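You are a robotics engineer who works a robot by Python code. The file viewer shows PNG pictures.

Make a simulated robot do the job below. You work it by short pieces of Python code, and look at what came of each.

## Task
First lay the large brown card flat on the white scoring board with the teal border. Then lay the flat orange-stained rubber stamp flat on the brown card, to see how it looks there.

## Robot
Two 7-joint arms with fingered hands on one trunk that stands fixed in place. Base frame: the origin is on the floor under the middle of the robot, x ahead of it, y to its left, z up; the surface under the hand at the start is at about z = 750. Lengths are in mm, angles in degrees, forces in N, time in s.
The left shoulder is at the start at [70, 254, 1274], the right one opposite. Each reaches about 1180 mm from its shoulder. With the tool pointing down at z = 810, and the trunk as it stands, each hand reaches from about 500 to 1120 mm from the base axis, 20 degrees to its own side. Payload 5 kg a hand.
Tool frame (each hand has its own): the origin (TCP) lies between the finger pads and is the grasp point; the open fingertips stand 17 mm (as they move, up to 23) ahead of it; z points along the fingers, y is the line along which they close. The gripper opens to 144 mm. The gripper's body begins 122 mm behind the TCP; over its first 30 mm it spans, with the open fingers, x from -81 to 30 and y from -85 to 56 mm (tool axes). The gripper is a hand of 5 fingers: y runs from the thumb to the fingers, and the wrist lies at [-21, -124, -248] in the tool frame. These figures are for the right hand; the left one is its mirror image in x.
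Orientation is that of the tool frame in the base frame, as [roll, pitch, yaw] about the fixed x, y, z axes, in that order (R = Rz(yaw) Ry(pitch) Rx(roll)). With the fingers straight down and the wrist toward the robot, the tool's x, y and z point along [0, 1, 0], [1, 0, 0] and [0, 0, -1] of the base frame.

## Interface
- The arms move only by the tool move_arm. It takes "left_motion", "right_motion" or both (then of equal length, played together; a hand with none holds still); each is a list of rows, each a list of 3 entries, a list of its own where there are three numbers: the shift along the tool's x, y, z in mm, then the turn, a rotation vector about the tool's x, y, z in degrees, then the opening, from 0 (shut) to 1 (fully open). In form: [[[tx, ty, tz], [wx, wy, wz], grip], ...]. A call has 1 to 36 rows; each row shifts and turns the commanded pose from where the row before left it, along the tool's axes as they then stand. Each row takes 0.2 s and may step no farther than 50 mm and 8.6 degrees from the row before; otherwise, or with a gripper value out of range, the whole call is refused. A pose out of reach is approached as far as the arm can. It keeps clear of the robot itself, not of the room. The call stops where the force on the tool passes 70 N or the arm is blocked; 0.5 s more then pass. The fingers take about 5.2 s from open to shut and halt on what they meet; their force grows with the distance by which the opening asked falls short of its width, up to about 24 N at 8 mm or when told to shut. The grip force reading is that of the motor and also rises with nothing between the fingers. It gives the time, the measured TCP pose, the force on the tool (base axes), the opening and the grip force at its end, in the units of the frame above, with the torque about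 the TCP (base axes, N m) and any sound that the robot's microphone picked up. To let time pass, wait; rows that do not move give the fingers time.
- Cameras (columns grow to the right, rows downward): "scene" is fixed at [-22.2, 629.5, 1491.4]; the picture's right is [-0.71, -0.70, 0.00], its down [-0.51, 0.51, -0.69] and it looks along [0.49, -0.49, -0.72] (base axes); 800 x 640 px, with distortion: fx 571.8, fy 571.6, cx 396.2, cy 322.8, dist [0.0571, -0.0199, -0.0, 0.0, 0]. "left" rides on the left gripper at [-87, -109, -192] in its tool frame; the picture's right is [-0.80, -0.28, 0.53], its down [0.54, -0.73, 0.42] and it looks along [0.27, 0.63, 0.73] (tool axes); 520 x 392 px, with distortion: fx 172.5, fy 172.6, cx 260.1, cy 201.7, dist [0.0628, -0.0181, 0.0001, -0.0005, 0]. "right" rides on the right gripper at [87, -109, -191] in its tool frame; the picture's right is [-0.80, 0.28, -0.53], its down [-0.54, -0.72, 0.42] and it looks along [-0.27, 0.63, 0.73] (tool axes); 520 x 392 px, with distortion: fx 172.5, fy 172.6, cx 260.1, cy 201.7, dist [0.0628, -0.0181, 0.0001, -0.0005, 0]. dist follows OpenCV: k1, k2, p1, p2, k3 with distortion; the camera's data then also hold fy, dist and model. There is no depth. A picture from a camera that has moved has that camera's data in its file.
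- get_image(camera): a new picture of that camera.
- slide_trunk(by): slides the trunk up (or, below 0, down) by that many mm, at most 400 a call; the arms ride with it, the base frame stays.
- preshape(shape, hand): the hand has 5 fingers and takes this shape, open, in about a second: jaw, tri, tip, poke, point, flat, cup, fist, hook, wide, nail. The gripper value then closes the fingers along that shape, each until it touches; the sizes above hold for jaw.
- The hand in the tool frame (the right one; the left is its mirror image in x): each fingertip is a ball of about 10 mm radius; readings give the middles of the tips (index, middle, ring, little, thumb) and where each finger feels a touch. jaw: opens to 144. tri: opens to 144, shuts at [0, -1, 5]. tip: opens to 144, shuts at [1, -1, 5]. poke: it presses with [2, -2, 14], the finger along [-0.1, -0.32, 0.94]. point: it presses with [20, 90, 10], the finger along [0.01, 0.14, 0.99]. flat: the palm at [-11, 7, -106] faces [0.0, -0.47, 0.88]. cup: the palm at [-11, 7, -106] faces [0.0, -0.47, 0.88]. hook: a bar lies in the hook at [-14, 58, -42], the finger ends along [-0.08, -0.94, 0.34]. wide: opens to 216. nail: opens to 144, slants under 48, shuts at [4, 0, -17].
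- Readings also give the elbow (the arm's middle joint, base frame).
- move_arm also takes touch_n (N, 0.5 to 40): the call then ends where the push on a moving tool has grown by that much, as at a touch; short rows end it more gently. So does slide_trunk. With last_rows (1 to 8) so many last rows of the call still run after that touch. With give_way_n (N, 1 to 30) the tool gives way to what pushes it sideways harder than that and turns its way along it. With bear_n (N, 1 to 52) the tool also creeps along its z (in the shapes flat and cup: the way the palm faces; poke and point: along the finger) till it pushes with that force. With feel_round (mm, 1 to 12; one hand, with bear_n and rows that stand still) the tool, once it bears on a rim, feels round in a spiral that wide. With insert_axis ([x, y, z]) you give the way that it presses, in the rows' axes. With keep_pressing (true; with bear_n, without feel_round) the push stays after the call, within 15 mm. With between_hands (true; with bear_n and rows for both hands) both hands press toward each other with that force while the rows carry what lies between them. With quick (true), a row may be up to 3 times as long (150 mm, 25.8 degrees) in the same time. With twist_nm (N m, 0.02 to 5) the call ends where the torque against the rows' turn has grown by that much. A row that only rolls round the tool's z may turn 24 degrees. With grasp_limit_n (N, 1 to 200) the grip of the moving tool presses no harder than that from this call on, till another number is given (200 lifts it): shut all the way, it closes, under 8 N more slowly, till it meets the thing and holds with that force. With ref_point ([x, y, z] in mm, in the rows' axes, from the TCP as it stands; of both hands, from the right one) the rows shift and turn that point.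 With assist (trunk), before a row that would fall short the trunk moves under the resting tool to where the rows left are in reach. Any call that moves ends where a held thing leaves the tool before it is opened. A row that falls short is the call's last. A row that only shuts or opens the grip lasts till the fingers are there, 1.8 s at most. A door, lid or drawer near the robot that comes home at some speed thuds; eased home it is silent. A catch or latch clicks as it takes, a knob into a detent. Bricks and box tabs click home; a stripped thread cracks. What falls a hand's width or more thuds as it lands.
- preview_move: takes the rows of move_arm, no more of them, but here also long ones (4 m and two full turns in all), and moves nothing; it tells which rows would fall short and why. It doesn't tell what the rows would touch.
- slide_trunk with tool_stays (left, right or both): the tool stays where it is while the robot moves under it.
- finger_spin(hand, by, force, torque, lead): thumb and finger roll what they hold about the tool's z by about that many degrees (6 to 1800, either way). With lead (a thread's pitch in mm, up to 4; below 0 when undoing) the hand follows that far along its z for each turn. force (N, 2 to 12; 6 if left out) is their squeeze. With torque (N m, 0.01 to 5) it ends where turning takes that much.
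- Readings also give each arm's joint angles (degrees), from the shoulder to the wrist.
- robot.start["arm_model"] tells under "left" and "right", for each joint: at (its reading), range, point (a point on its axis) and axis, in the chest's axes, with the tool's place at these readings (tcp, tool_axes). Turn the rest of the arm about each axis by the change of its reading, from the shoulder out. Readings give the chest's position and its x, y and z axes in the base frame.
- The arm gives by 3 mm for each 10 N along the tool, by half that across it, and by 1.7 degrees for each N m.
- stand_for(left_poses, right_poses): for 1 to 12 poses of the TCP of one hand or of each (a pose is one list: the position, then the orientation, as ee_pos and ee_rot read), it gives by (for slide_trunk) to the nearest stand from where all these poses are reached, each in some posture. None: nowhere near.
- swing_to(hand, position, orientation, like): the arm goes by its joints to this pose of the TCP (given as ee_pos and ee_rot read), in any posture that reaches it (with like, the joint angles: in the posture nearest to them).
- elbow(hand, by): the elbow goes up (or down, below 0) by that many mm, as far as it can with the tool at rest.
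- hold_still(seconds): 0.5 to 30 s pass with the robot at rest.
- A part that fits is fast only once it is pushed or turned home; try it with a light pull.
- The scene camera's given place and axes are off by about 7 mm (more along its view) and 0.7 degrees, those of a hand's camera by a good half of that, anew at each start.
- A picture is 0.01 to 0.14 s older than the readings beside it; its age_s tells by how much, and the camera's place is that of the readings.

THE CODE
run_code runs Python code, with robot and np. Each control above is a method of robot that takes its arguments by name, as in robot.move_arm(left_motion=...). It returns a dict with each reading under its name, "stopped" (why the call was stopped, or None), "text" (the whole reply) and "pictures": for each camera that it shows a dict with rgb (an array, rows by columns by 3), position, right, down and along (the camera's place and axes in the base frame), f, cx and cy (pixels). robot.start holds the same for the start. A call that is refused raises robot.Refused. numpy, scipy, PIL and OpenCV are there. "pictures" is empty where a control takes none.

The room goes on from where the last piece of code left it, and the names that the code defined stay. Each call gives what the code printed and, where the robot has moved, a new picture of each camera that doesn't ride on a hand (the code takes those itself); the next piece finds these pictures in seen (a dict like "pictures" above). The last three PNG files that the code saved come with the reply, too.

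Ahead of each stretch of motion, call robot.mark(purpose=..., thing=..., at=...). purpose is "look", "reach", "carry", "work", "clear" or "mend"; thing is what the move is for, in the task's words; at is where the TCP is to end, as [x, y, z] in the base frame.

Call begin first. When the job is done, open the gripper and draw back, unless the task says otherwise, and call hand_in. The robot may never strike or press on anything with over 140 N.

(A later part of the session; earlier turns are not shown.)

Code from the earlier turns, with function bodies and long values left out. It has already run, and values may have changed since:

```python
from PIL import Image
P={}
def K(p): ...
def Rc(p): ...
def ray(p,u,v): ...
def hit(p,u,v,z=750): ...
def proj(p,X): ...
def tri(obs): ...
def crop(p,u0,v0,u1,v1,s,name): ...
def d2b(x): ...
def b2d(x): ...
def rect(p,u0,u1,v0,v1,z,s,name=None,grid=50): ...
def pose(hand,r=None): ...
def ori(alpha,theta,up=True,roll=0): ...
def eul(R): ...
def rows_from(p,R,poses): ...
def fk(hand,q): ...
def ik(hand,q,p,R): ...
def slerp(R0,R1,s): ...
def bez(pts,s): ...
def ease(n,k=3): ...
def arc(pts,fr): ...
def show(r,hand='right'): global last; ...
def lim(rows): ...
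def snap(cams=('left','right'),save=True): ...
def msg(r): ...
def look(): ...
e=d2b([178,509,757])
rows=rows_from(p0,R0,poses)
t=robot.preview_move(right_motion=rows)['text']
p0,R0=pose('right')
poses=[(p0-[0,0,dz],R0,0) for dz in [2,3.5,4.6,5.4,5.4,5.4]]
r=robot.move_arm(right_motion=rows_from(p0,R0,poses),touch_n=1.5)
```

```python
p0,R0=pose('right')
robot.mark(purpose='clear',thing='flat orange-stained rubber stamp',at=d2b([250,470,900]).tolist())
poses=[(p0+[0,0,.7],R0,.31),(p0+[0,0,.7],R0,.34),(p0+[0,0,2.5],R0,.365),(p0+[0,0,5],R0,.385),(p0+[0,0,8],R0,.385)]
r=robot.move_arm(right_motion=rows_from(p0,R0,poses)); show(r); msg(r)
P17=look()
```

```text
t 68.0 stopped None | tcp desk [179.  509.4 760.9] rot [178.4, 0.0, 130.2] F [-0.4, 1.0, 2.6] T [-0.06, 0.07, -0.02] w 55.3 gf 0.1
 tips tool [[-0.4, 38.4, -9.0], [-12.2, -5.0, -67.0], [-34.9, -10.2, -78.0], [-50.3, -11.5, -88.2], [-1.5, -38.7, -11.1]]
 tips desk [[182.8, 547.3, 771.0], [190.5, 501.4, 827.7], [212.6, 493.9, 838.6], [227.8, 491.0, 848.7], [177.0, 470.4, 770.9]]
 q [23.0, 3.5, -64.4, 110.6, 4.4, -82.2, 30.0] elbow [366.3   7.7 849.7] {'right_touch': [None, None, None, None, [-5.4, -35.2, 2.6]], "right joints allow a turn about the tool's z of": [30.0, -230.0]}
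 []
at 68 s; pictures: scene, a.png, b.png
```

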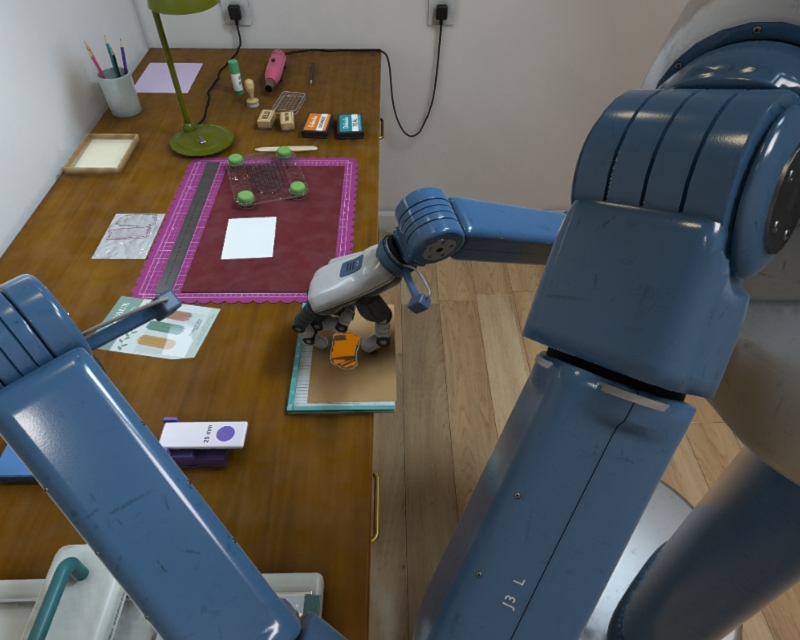

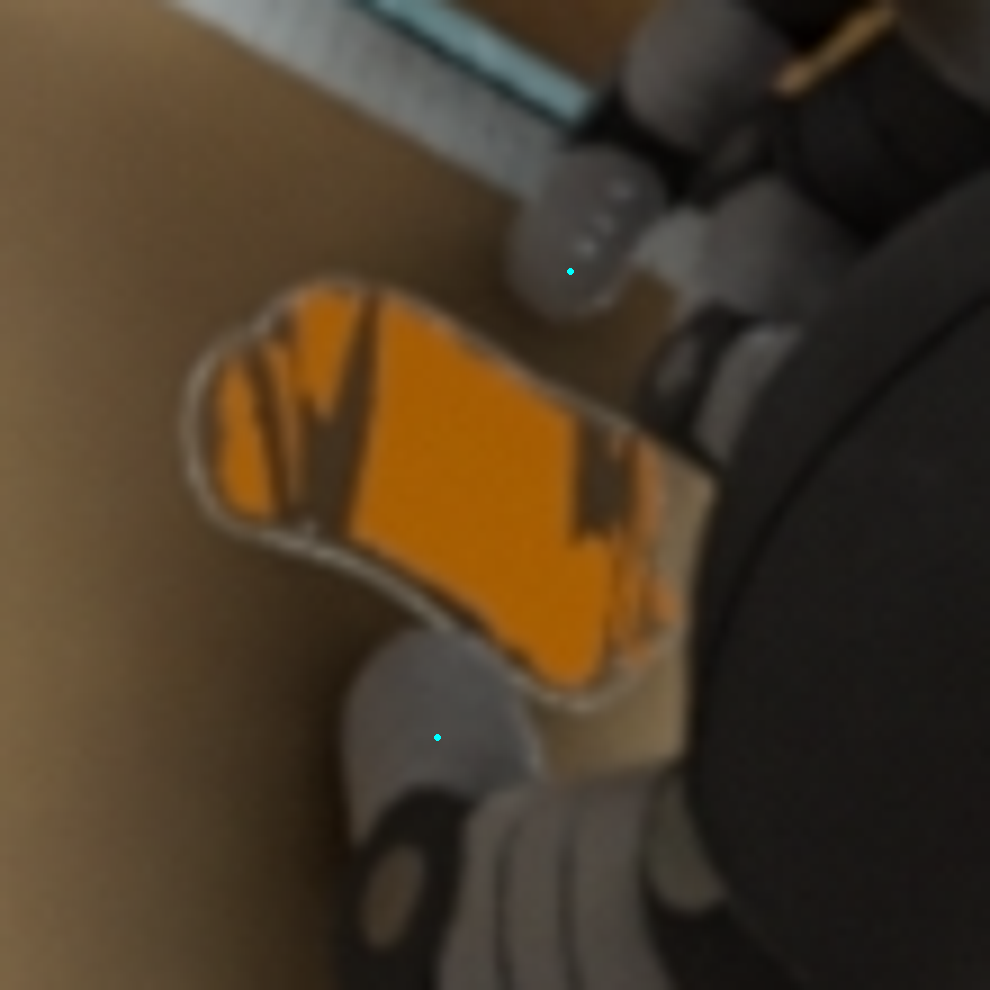

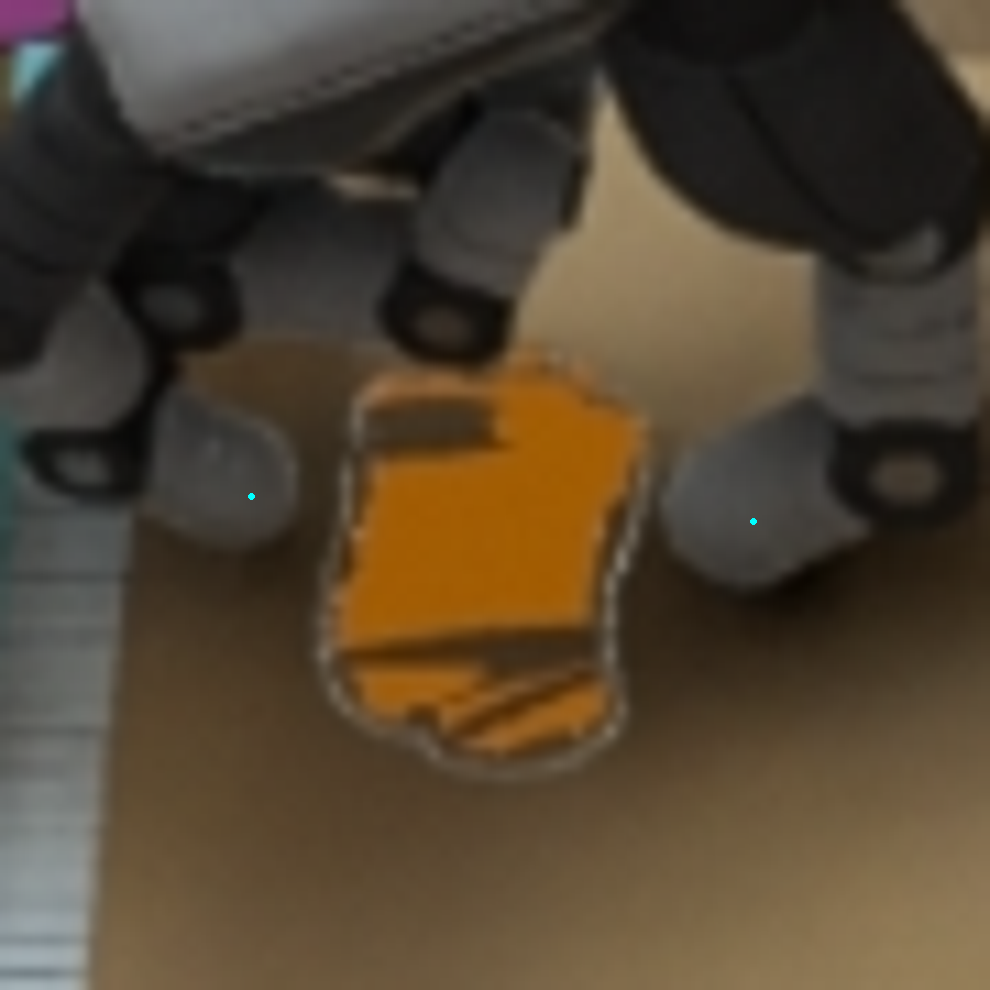

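```python
p0,R0=pose('right'); e=d2b([290,480,915])
fr=ease(16)
ps=arc([p0+[0,0,16],p0+[0,0,120],e],fr)
poses=[(p0+[0,0,7],R0,.385),(p0+[0,0,16],R0,.385)]+[(p,R0,min(1,.385+.615*i/15)) for i,p in enumerate(ps)]
robot.mark(purpose='clear',thing='flat orange-stained rubber stamp',at=e.tolist())
r=robot.move_arm(right_motion=rows_from(p0,R0,poses)); show(r); msg(r)
F=snap(('right','scene','left'),False)
ims=[rect(F[c],25,325,405,615,758,3,None,25) for c in ('scene','right')]
W=Image.new('RGB',(1800,630)); [W.paste(im,(900*i,0)) for i,im in enumerate(ims)]; W.save('a.png')
Image.fromarray(np.clip(np.abs(F['scene']['rgb'].astype(int)-P['scene']['rgb'].astype(int))*3,0,255).astype(np.uint8)).save('b.png')
Image.fromarray(F['right']['rgb']).resize((1040,784),Image.LANCZOS).save('c.png')
```

```text
t 72.2 stopped None | tcp desk [292.5 479.4 914.5] rot [178.3, 0.0, 130.0] F [0.0, -0.9, 0.1] T [0.01, -0.01, 0.02] w 134.9 gf 0.2
 tips tool [[-0.2, 77.4, 4.9], [-12.2, -5.0, -67.0], [-34.9, -10.2, -78.0], [-50.3, -11.5, -88.2], [0.4, -79.8, 3.4]]
 tips desk [[299.9, 556.6, 911.9], [304.0, 471.3, 981.3], [326.1, 463.7, 992.2], [341.3, 460.7, 1002.3], [284.7, 400.1, 908.7]]
 q [39.9, 12.9, -58.1, 123.2, 25.3, -93.9, 34.1] elbow [502.9  35.7 932.3] {"right joints allow a turn about the tool's z of": [40.0, -230.0]}
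 []
at 72 s; pictures: scene, a.png, b.png, c.png
```

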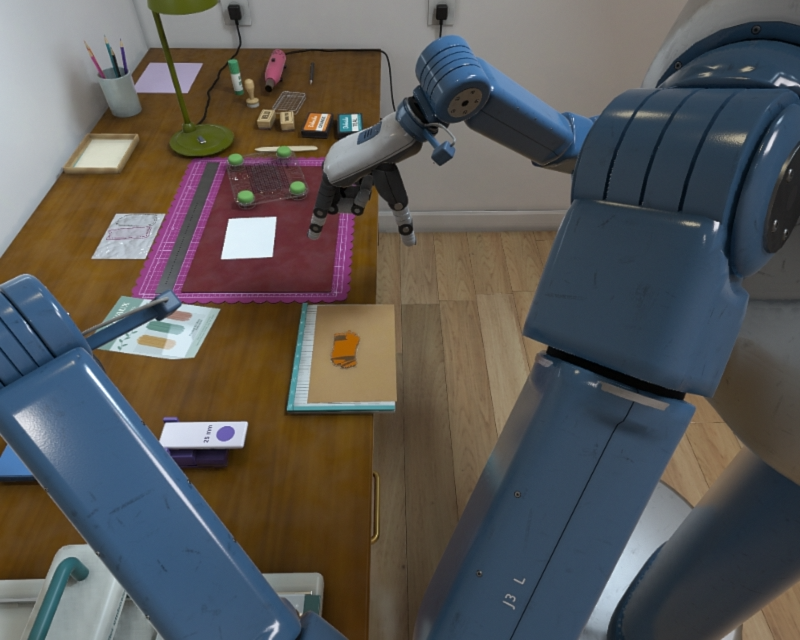

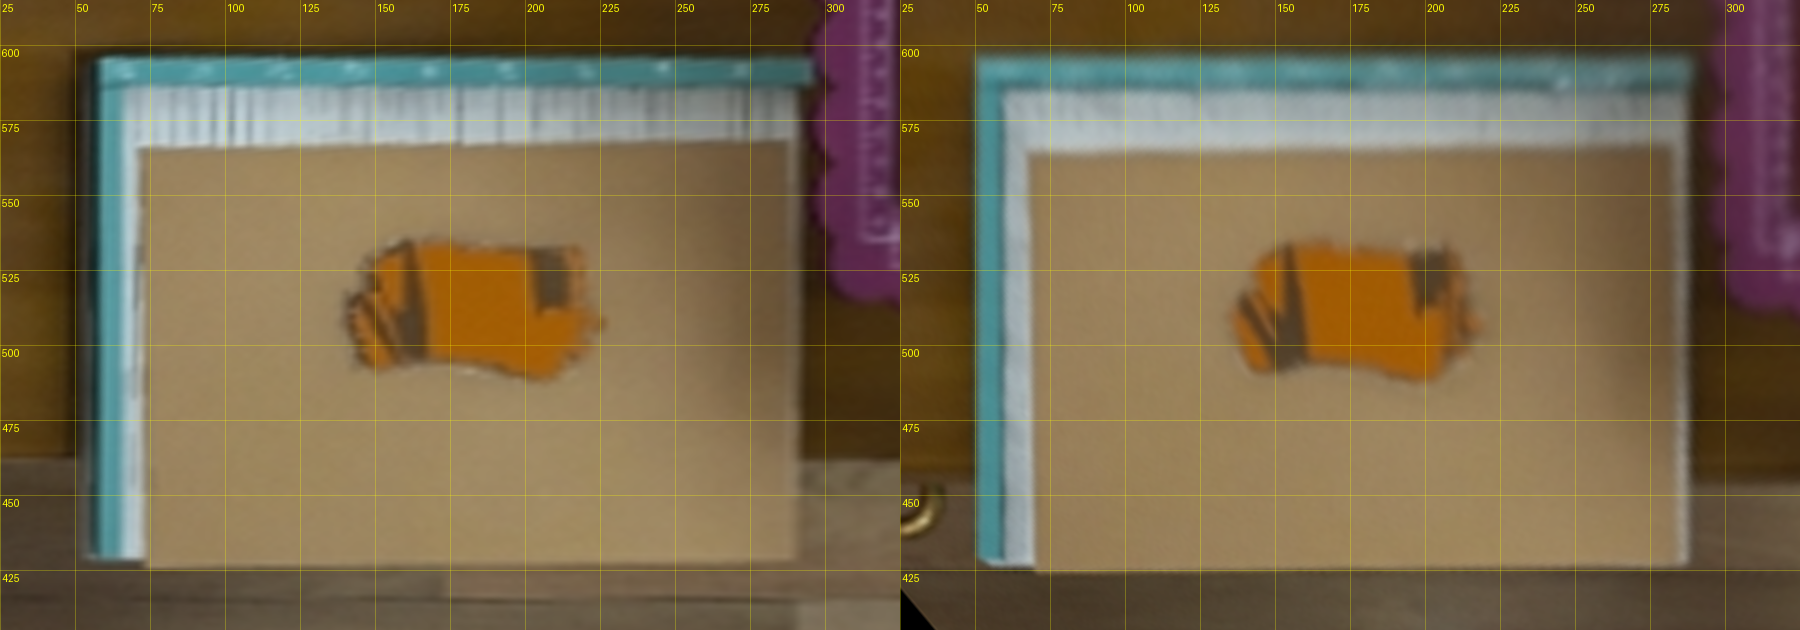

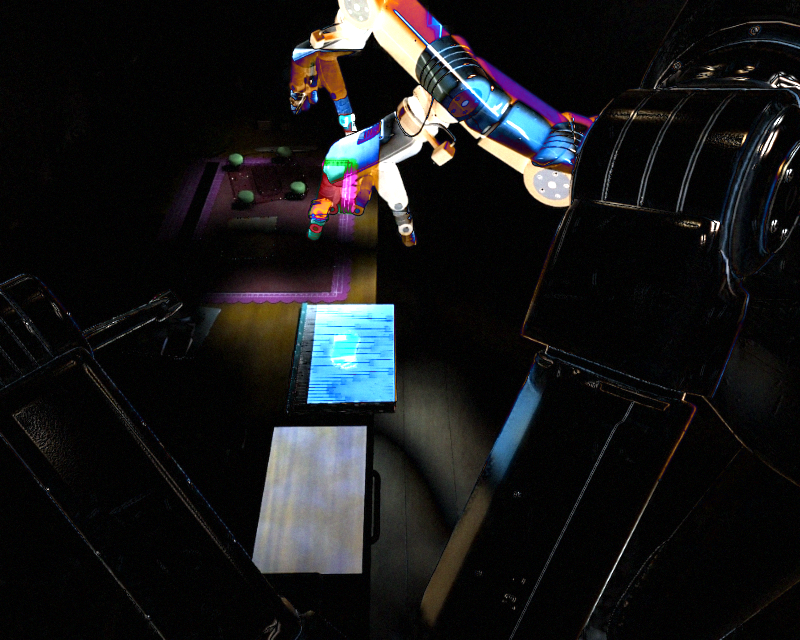

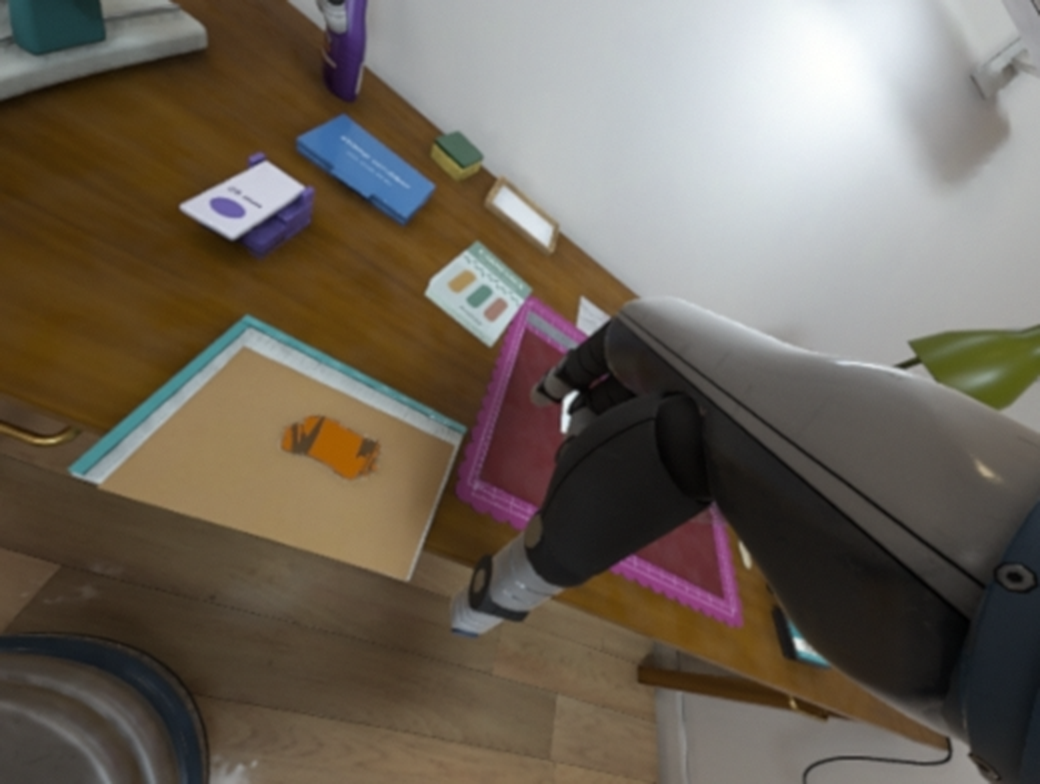

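Request:
hand_in()

```text
Handed in.
```

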